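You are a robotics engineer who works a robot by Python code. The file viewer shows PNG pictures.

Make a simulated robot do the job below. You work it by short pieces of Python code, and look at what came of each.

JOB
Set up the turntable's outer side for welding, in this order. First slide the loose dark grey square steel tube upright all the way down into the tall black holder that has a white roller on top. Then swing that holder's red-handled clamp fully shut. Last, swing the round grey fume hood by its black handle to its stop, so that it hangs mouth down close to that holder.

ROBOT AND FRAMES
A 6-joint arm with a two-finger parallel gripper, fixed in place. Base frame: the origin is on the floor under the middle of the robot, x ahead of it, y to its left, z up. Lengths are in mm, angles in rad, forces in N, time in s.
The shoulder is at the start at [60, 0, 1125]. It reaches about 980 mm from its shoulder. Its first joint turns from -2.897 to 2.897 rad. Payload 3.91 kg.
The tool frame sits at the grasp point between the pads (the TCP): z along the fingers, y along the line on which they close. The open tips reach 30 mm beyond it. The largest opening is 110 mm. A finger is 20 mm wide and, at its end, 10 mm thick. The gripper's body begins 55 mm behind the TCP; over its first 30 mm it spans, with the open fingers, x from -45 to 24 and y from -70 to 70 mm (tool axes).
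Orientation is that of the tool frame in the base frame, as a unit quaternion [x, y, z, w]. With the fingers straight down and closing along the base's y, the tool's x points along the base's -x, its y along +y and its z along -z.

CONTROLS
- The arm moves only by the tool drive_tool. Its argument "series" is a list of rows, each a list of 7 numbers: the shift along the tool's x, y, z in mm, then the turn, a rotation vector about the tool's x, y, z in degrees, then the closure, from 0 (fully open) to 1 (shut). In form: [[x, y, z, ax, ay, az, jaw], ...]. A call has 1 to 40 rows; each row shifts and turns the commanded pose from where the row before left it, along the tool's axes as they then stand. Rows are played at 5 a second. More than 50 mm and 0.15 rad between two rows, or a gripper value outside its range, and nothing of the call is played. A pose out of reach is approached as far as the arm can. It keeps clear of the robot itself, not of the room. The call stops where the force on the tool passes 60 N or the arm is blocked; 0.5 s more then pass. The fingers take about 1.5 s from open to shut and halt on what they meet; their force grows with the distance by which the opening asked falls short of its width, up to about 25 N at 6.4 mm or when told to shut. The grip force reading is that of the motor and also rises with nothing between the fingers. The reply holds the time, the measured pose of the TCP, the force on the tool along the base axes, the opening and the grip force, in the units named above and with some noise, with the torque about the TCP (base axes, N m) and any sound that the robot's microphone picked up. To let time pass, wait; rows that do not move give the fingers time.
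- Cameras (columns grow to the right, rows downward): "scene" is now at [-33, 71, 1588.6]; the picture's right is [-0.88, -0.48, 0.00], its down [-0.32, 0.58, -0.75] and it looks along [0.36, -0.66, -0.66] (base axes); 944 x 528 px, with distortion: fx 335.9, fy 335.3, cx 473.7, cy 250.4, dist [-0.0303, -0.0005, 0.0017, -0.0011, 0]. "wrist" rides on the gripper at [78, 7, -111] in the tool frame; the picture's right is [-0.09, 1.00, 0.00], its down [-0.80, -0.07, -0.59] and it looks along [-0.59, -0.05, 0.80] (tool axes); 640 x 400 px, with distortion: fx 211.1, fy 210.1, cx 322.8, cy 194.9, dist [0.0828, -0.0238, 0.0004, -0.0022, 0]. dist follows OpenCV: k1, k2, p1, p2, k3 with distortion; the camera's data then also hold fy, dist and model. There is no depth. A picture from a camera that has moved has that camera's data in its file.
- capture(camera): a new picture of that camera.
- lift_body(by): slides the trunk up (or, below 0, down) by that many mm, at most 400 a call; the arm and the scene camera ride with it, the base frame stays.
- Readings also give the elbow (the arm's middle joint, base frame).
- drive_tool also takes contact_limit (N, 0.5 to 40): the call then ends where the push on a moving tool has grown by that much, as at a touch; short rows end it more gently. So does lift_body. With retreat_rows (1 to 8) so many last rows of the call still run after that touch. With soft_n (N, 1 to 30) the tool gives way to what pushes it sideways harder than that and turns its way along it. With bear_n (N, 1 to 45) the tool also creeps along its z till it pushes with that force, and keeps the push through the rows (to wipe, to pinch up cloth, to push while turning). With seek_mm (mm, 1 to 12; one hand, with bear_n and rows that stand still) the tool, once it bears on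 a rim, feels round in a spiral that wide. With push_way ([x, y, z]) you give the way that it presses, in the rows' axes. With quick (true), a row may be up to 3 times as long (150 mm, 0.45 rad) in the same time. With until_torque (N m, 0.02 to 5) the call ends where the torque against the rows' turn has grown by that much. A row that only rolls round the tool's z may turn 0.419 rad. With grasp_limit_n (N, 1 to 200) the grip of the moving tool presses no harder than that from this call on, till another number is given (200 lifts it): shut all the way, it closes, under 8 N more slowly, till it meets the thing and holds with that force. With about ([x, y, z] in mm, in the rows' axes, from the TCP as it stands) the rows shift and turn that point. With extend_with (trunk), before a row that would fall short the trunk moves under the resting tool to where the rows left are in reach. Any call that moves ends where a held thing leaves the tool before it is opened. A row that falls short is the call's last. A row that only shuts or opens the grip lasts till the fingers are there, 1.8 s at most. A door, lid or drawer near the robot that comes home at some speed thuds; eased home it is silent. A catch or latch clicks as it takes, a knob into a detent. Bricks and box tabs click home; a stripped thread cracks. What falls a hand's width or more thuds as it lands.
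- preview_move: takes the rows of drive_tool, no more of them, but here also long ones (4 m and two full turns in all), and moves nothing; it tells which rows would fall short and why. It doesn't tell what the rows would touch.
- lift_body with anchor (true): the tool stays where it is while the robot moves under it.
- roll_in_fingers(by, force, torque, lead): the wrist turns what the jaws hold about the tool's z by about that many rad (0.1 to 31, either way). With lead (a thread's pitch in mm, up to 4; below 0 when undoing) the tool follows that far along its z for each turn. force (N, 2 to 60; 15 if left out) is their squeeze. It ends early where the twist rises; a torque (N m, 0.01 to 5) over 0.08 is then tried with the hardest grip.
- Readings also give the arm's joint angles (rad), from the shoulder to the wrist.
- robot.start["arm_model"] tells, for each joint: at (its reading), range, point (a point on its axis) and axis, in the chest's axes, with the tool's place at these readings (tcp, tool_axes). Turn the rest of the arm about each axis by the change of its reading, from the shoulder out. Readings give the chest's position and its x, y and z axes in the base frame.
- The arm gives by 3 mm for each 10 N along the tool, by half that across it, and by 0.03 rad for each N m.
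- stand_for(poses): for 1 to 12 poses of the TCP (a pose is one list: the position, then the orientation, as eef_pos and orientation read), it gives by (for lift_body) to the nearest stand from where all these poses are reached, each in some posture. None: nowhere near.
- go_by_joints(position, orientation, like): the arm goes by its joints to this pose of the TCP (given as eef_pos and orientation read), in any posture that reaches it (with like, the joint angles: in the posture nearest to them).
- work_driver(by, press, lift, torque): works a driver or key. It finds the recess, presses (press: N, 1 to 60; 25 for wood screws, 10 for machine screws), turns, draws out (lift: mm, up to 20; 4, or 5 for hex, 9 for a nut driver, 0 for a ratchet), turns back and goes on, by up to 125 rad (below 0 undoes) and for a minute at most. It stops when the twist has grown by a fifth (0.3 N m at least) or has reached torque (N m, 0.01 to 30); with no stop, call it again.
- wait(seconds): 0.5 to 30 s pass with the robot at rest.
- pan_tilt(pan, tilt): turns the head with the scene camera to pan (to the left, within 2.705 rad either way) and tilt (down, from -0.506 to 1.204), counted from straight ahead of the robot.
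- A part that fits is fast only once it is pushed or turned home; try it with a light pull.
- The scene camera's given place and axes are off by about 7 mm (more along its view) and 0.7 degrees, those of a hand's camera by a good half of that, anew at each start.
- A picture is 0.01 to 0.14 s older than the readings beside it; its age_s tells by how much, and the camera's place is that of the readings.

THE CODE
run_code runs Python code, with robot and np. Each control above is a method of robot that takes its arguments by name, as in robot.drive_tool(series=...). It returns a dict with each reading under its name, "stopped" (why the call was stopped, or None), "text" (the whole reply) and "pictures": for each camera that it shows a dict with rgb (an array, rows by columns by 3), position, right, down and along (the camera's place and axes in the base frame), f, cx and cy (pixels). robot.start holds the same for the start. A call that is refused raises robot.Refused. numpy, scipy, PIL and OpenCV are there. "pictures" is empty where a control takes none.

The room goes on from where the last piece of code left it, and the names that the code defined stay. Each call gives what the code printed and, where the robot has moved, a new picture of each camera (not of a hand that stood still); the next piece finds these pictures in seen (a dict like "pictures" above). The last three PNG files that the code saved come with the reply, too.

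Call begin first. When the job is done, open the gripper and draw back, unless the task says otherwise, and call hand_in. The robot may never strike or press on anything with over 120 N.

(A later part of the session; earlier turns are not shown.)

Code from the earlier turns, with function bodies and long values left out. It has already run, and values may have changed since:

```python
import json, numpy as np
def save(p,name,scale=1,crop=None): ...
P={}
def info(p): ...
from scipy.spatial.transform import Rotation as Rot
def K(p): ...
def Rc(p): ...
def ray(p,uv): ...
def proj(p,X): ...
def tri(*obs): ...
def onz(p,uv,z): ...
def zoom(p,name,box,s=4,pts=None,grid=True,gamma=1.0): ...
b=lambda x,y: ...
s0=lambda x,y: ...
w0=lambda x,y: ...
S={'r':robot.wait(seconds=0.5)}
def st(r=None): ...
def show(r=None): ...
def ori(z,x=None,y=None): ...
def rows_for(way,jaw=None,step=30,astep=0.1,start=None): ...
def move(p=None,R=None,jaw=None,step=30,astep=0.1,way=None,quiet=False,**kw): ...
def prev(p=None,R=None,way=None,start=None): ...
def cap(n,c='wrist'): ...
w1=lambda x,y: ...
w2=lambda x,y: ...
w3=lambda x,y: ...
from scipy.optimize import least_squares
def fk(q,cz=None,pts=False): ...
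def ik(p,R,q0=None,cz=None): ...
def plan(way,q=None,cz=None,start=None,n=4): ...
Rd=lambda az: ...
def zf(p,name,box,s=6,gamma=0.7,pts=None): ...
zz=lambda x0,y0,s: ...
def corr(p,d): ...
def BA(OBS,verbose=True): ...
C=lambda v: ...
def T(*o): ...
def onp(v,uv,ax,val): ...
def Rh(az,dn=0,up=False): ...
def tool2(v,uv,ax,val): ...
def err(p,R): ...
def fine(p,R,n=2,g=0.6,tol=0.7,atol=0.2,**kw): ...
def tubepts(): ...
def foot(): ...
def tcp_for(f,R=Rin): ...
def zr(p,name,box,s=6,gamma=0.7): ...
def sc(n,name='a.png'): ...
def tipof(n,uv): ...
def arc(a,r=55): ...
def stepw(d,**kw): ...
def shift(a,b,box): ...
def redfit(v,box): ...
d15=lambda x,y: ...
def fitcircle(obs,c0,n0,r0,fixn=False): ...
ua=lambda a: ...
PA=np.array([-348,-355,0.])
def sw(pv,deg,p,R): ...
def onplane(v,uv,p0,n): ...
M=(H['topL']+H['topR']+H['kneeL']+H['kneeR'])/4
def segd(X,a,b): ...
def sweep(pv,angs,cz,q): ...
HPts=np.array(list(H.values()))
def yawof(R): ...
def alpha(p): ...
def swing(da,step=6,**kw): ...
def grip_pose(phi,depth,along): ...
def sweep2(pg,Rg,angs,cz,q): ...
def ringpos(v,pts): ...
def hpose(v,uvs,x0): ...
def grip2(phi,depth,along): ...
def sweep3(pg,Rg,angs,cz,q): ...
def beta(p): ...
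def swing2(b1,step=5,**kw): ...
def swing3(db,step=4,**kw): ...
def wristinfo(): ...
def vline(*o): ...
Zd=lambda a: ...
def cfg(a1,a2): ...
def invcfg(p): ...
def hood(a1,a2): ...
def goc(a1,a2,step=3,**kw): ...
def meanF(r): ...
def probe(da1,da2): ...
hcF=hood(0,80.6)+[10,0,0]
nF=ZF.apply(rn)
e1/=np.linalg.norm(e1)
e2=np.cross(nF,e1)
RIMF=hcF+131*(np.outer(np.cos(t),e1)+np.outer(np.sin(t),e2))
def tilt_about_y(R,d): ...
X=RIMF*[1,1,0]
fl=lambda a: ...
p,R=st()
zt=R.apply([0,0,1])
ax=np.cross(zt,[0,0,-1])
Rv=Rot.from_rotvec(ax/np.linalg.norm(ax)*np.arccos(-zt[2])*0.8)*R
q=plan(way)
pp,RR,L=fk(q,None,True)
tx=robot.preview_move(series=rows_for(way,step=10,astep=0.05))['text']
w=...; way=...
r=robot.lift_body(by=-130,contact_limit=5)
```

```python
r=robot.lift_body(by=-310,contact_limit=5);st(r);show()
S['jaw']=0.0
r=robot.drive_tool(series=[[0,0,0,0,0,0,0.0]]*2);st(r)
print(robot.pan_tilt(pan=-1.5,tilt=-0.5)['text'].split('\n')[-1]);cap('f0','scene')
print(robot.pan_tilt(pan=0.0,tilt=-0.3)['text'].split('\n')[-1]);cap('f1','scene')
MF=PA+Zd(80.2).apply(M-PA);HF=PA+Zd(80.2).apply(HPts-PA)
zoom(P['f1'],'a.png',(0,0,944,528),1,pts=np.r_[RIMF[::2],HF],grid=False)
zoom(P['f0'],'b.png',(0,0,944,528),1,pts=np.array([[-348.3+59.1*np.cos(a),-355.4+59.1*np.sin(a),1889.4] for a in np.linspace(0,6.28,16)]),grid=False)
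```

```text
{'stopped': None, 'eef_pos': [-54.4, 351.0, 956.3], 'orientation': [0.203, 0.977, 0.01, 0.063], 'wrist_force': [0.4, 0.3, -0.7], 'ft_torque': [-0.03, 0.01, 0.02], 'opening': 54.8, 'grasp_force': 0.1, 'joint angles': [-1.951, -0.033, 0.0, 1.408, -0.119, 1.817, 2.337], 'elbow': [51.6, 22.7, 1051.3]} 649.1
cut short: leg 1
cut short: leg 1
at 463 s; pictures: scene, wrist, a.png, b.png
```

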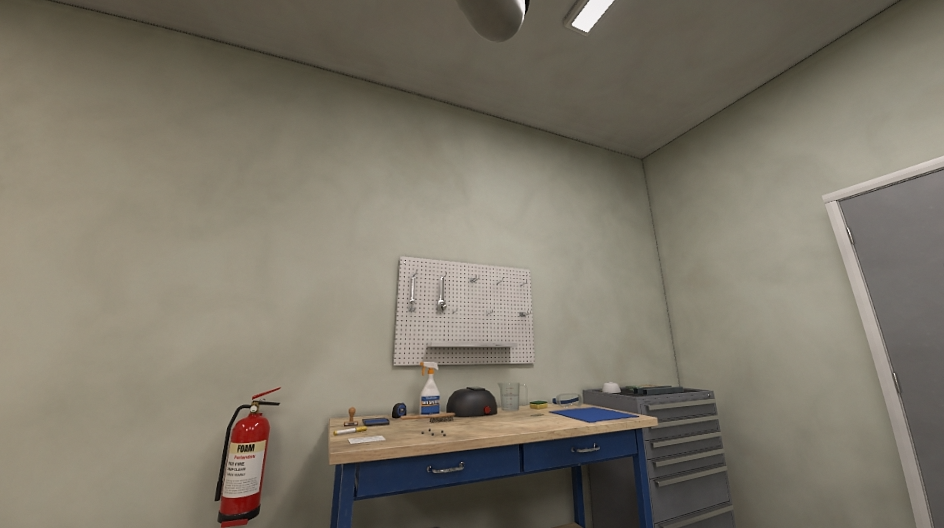

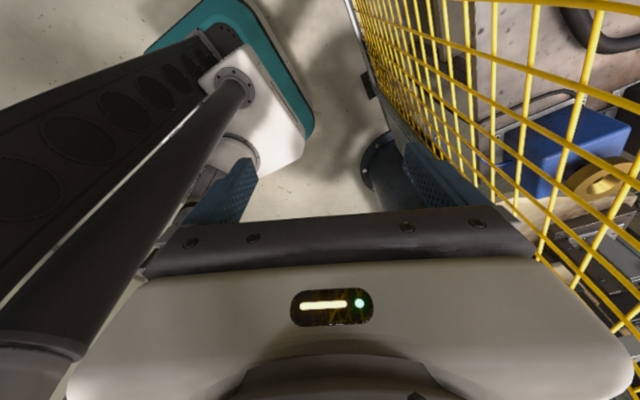

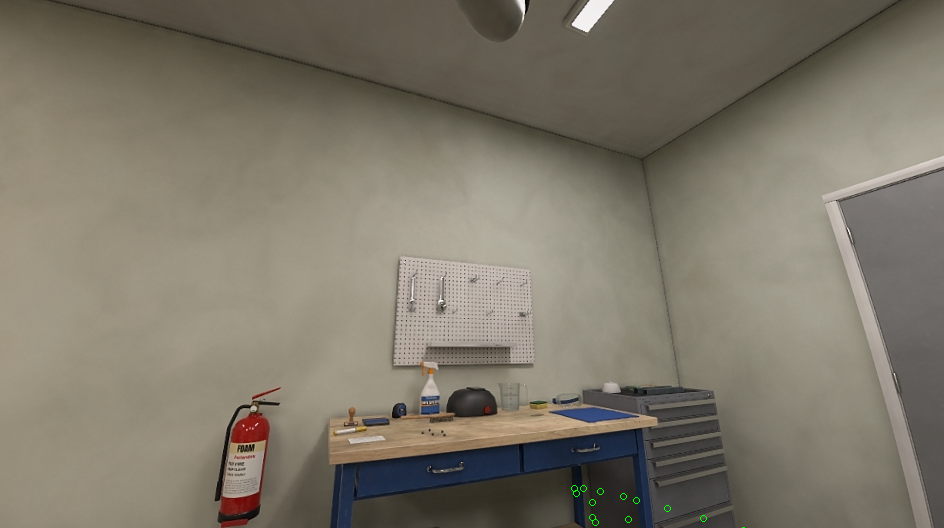

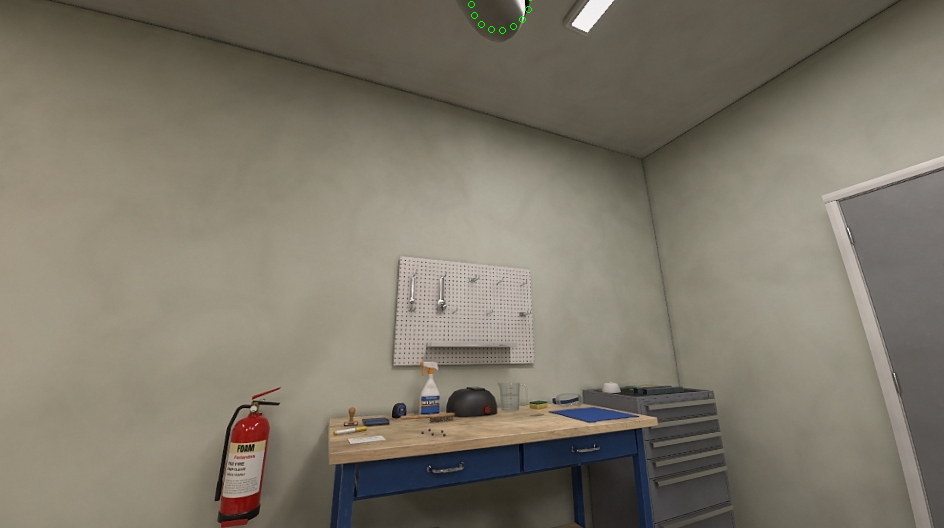

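```python
st(robot.wait(seconds=0.5));print(S['r']['text'])
p,R=st();SH=np.array([60,0,0.])
way=[sw(SH,-a,p,R) for a in range(10,151,10)]
for (pw,Rw) in way[::2]: print(pw.round(),'cam',(pw+Rw.apply([78,7,-111])).round())
print('lowest rim z',RIMF[:,2].min().round(),'wrist z',fk(S['r']['joint angles'],None,True)[2][4].round())
prev(way=way)
```

```text
time_s: 463.8
eef_pos: [-54.6, 351.2, 955.9]
orientation: [0.203, 0.977, 0.01, 0.063]
wrist_force: [0.3, 0.2, -0.3]
mean force: [-0.09, 0.26, -0.07]
ft_torque: [-0.01, 0.0, 0.0]
opening: 110.0
grasp_force: 0.1
joint angles: [-1.951, -0.033, 0.0, 1.408, -0.119, 1.817, 2.337]
elbow: [51.6, 22.7, 1051.3]
trunk travel left (down, up): [-74.0, 536.0]
chest position: [0.4, 0.4, 649.1]
chest axes: [[1.0, 0.0, 0.0001], [0.0, 1.0, -0.0001], [-0.0001, 0.0001, 1.0]]
head pan, tilt: [-1.969, -0.304]
[  8. 366. 956.] cam [ -66.  418. 1057.]
[136. 361. 956.] cam [  84.  436. 1057.]
[255. 314. 956.] cam [ 232.  401. 1057.]
[351. 228. 956.] cam [ 359.  318. 1057.]
[411. 115. 956.] cam [ 449.  197. 1057.]
[429. -12. 956.] cam [ 493.   52. 1057.]
[ 403. -138.  956.] cam [ 485.  -99. 1057.]
[ 335. -247.  956.] cam [ 425. -239. 1057.]
lowest rim z 1304.0 wrist z [ -81.  353. 1159.]
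every row is in reach
at 464 s; pictures: scene, wrist
```

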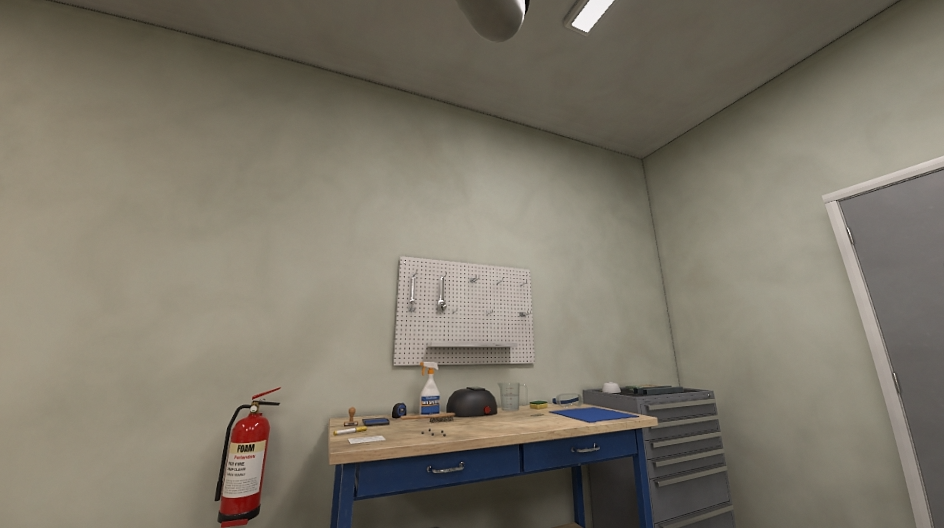

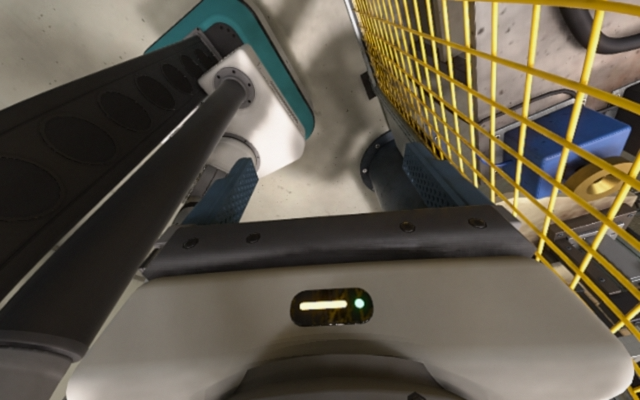

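```python
u=(p-SH)*[1,1,0];u/=np.linalg.norm(u)
way=[sw(SH,-a,p-u*min(55,a*2.2),R) for a in range(10,151,10)]
tx=robot.preview_move(series=rows_for(way,step=100,astep=0.3))['text'];print(tx)
obst=np.array([[x,y] for x in(484,500,520,555) for y in(177,196,215,255,290)])
print('min camera/finger distance to holder',min(np.linalg.norm(obst-(pw+Rw.apply(o))[:2],axis=1).min() for pw,Rw in way for o in([78,7,-111],[0,70,0],[0,-70,0])).round(),'max cam y',max((pw+Rw.apply([78,7,-111]))[1] for pw,Rw in way).round())
if 'every row' in tx:
    move(way=way,step=20,astep=0.06)
    print(robot.pan_tilt(pan=0.35,tilt=-0.3)['text'].split('\n')[-1]);cap('f1','scene')
    zoom(P['f1'],'a.png',(0,0,944,528),1,pts=np.r_[RIMF[::2],HF],grid=False)
    print(robot.pan_tilt(pan=0.15,tilt=0.3)['text'].split('\n')[-1]);cap('f2','scene')
    c=proj(P['f2'],[520,270,940])[0].astype(int);zoom(P['f2'],'b.png',(c[0]-100,c[1]-130,c[0]+100,c[1]+130),4,gamma=.7)
```

```text
every row is in reach
min camera/finger distance to holder 84.0 max cam y 396.0
{'stopped': None, 'eef_pos': [291.9, -211.2, 955.3], 'orientation': [0.997, 0.053, -0.057, 0.022], 'wrist_force': [-0.5, 0.7, 0.4], 'ft_torque': [-0.01, -0.04, 0.01], 'opening': 110.0, 'grasp_force': 0.1, 'joint angles': [0.667, -0.175, 0.0, 1.546, -0.112, 1.824, 2.342], 'elbow': [37.4, 19.8, 1051.9]} 649.1
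  >> ["joints allow a turn about the tool's z of: [0.524, -5.236]"]
head pan, tilt: [0.349, -0.3]
head pan, tilt: [0.15, 0.3]
at 478 s; pictures: scene, wrist, a.png, b.png
```

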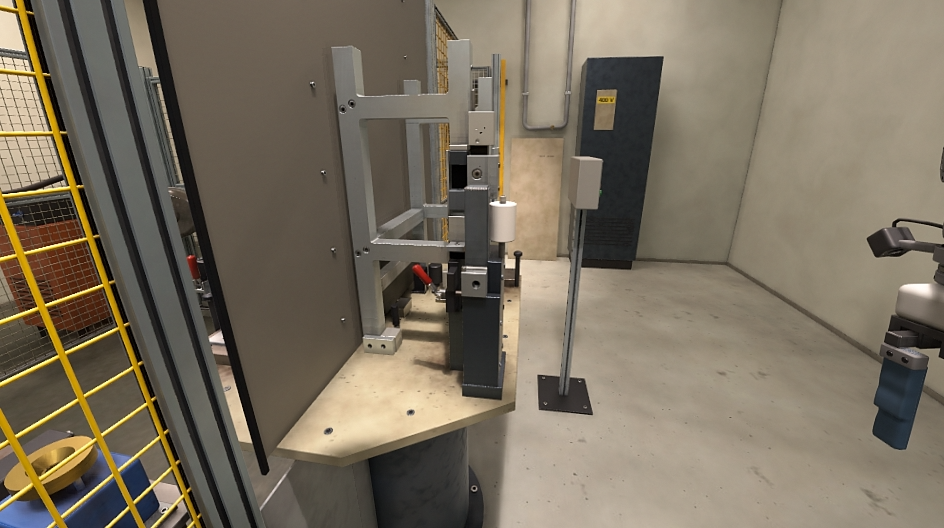

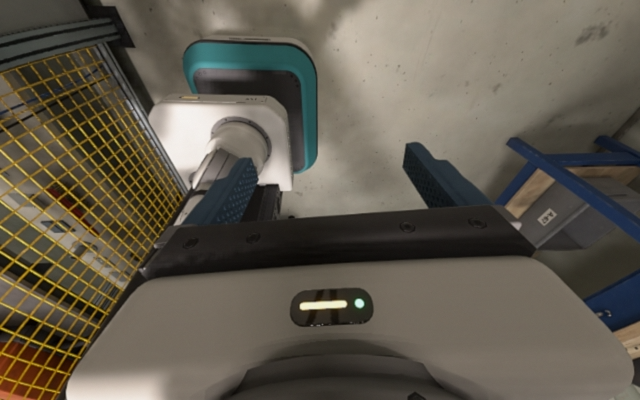

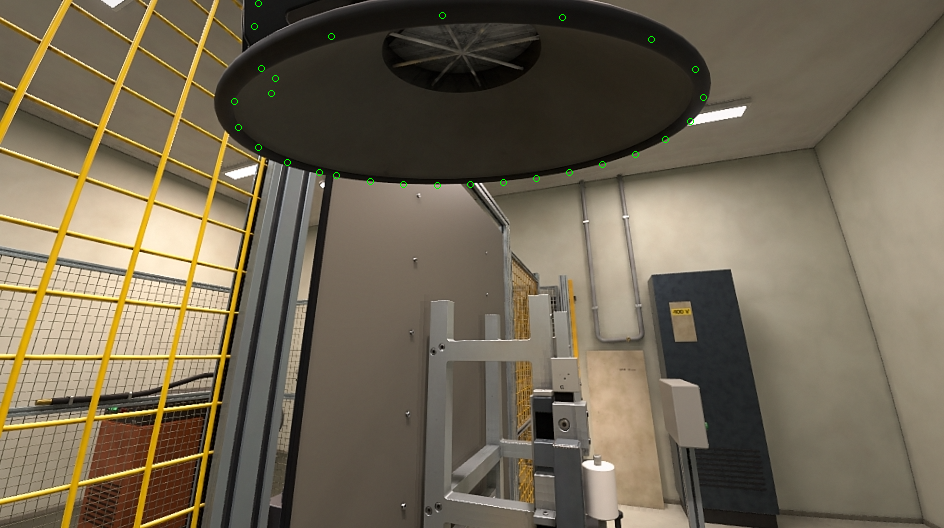

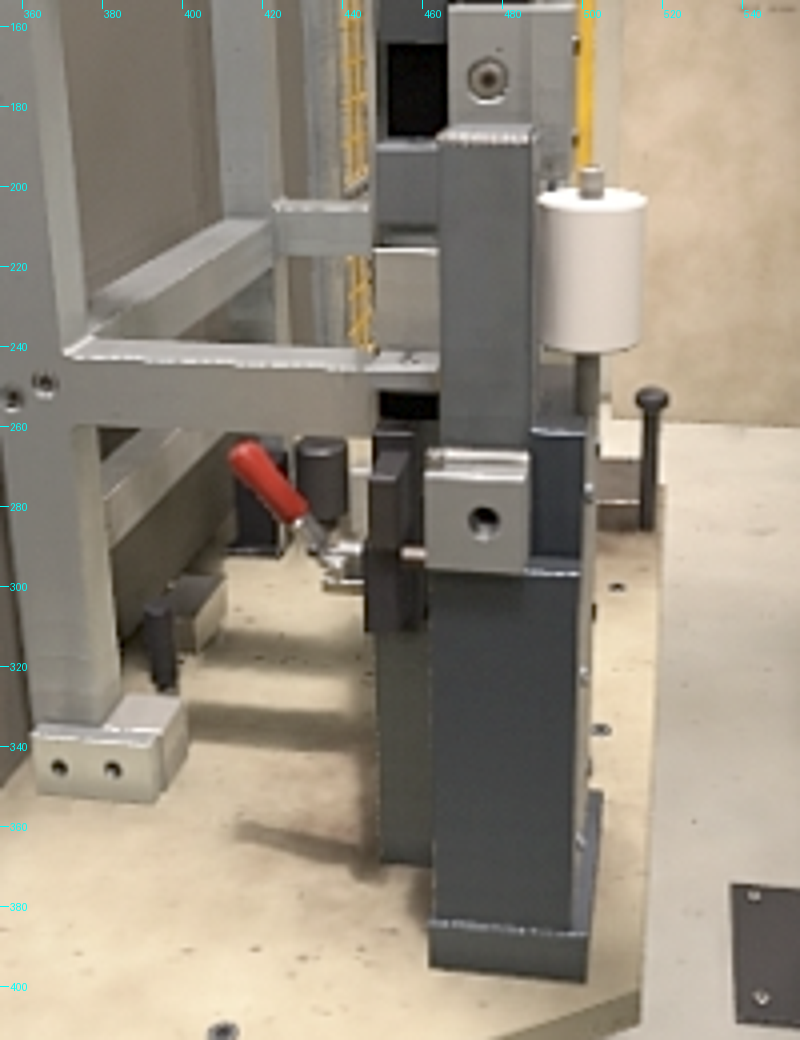

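```python
st(robot.wait(seconds=5));cap('f3','scene')
print('clamp now',redfit('f3',(405,255,440,290)),'after the click',redfit('s12',(370,340,410,380)))
robot.pan_tilt(pan=0.35,tilt=-0.3);cap('f4','scene')
print('hood drift px',shift('f1','f4',(200,20,720,200)),'background',shift('f1','f4',(640,260,800,450)))
pts=[(216,105),(240,146),(330,176),(450,183),(600,163),(690,117),(709,80),(670,30),(560,2),(330,15),(250,50)]
Xr=np.array([onplane('f4',q,hcF,nF) for q in pts])
s=least_squares(lambda c:np.linalg.norm(Xr-(hcF+c[0]*e1+c[1]*e2),axis=1)-c[2],[0,0,130])
cc=hcF+s.x[0]*e1+s.x[1]*e2;print('mouth centre',cc.round(),'r',s.x[2].round(),'expected at stop',hcF.round(),'to holder',np.linalg.norm(cc[:2]-[520,235]).round(),'tilt',np.degrees(np.arccos(nF[2])).round())
show()
```

```text
clamp now (array([328.33, 954.35]), np.float64(49.35), 210) after the click (array([328.25, 954.96]), np.float64(53.43), 180)
hood drift px [ 0.07 -0.07] background [ 0.07 -0.07]
mouth centre [ 179.  251. 1343.] r 132.0 expected at stop [ 186.  248. 1345.] to holder 341.0 tilt 18.0
{'stopped': None, 'eef_pos': [292.2, -210.7, 955.3], 'orientation': [0.997, 0.054, -0.058, 0.023], 'wrist_force': [0.5, 0.2, 1.2], 'ft_torque': [-0.02, 0.01, 0.0], 'opening': 110.0, 'grasp_force': 0.1, 'joint angles': [0.663, -0.175, 0.0, 1.548, -0.115, 1.824, 2.344], 'elbow': [37.4, 19.8, 1051.9]} 649.1
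  >> ['mean force: [0.01, -0.1, 0.06]']
at 484 s; pictures: scene, wrist
```

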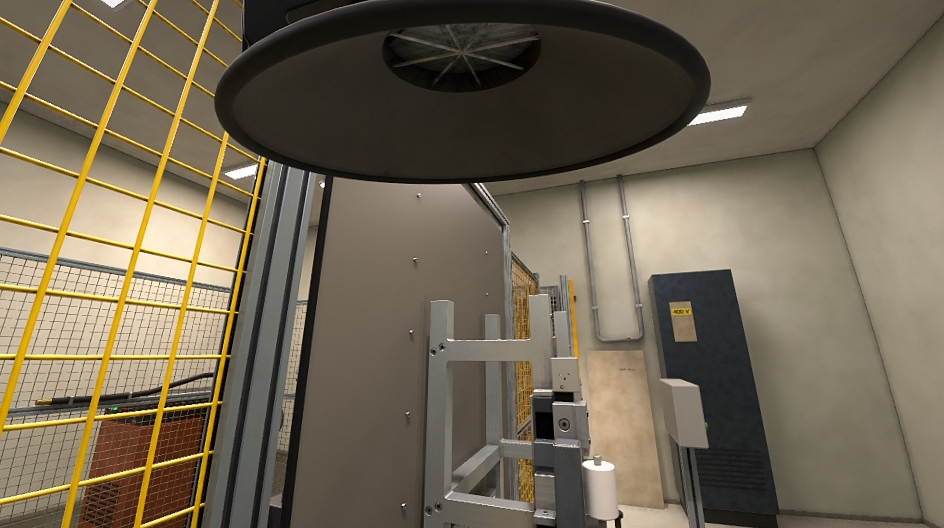

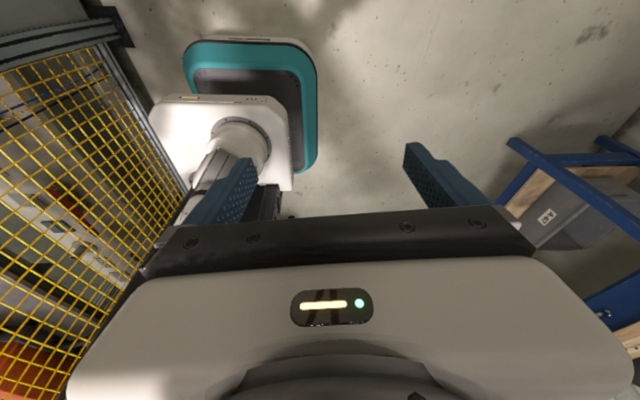

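Request:
hand_in()

```text
Handed in.
```

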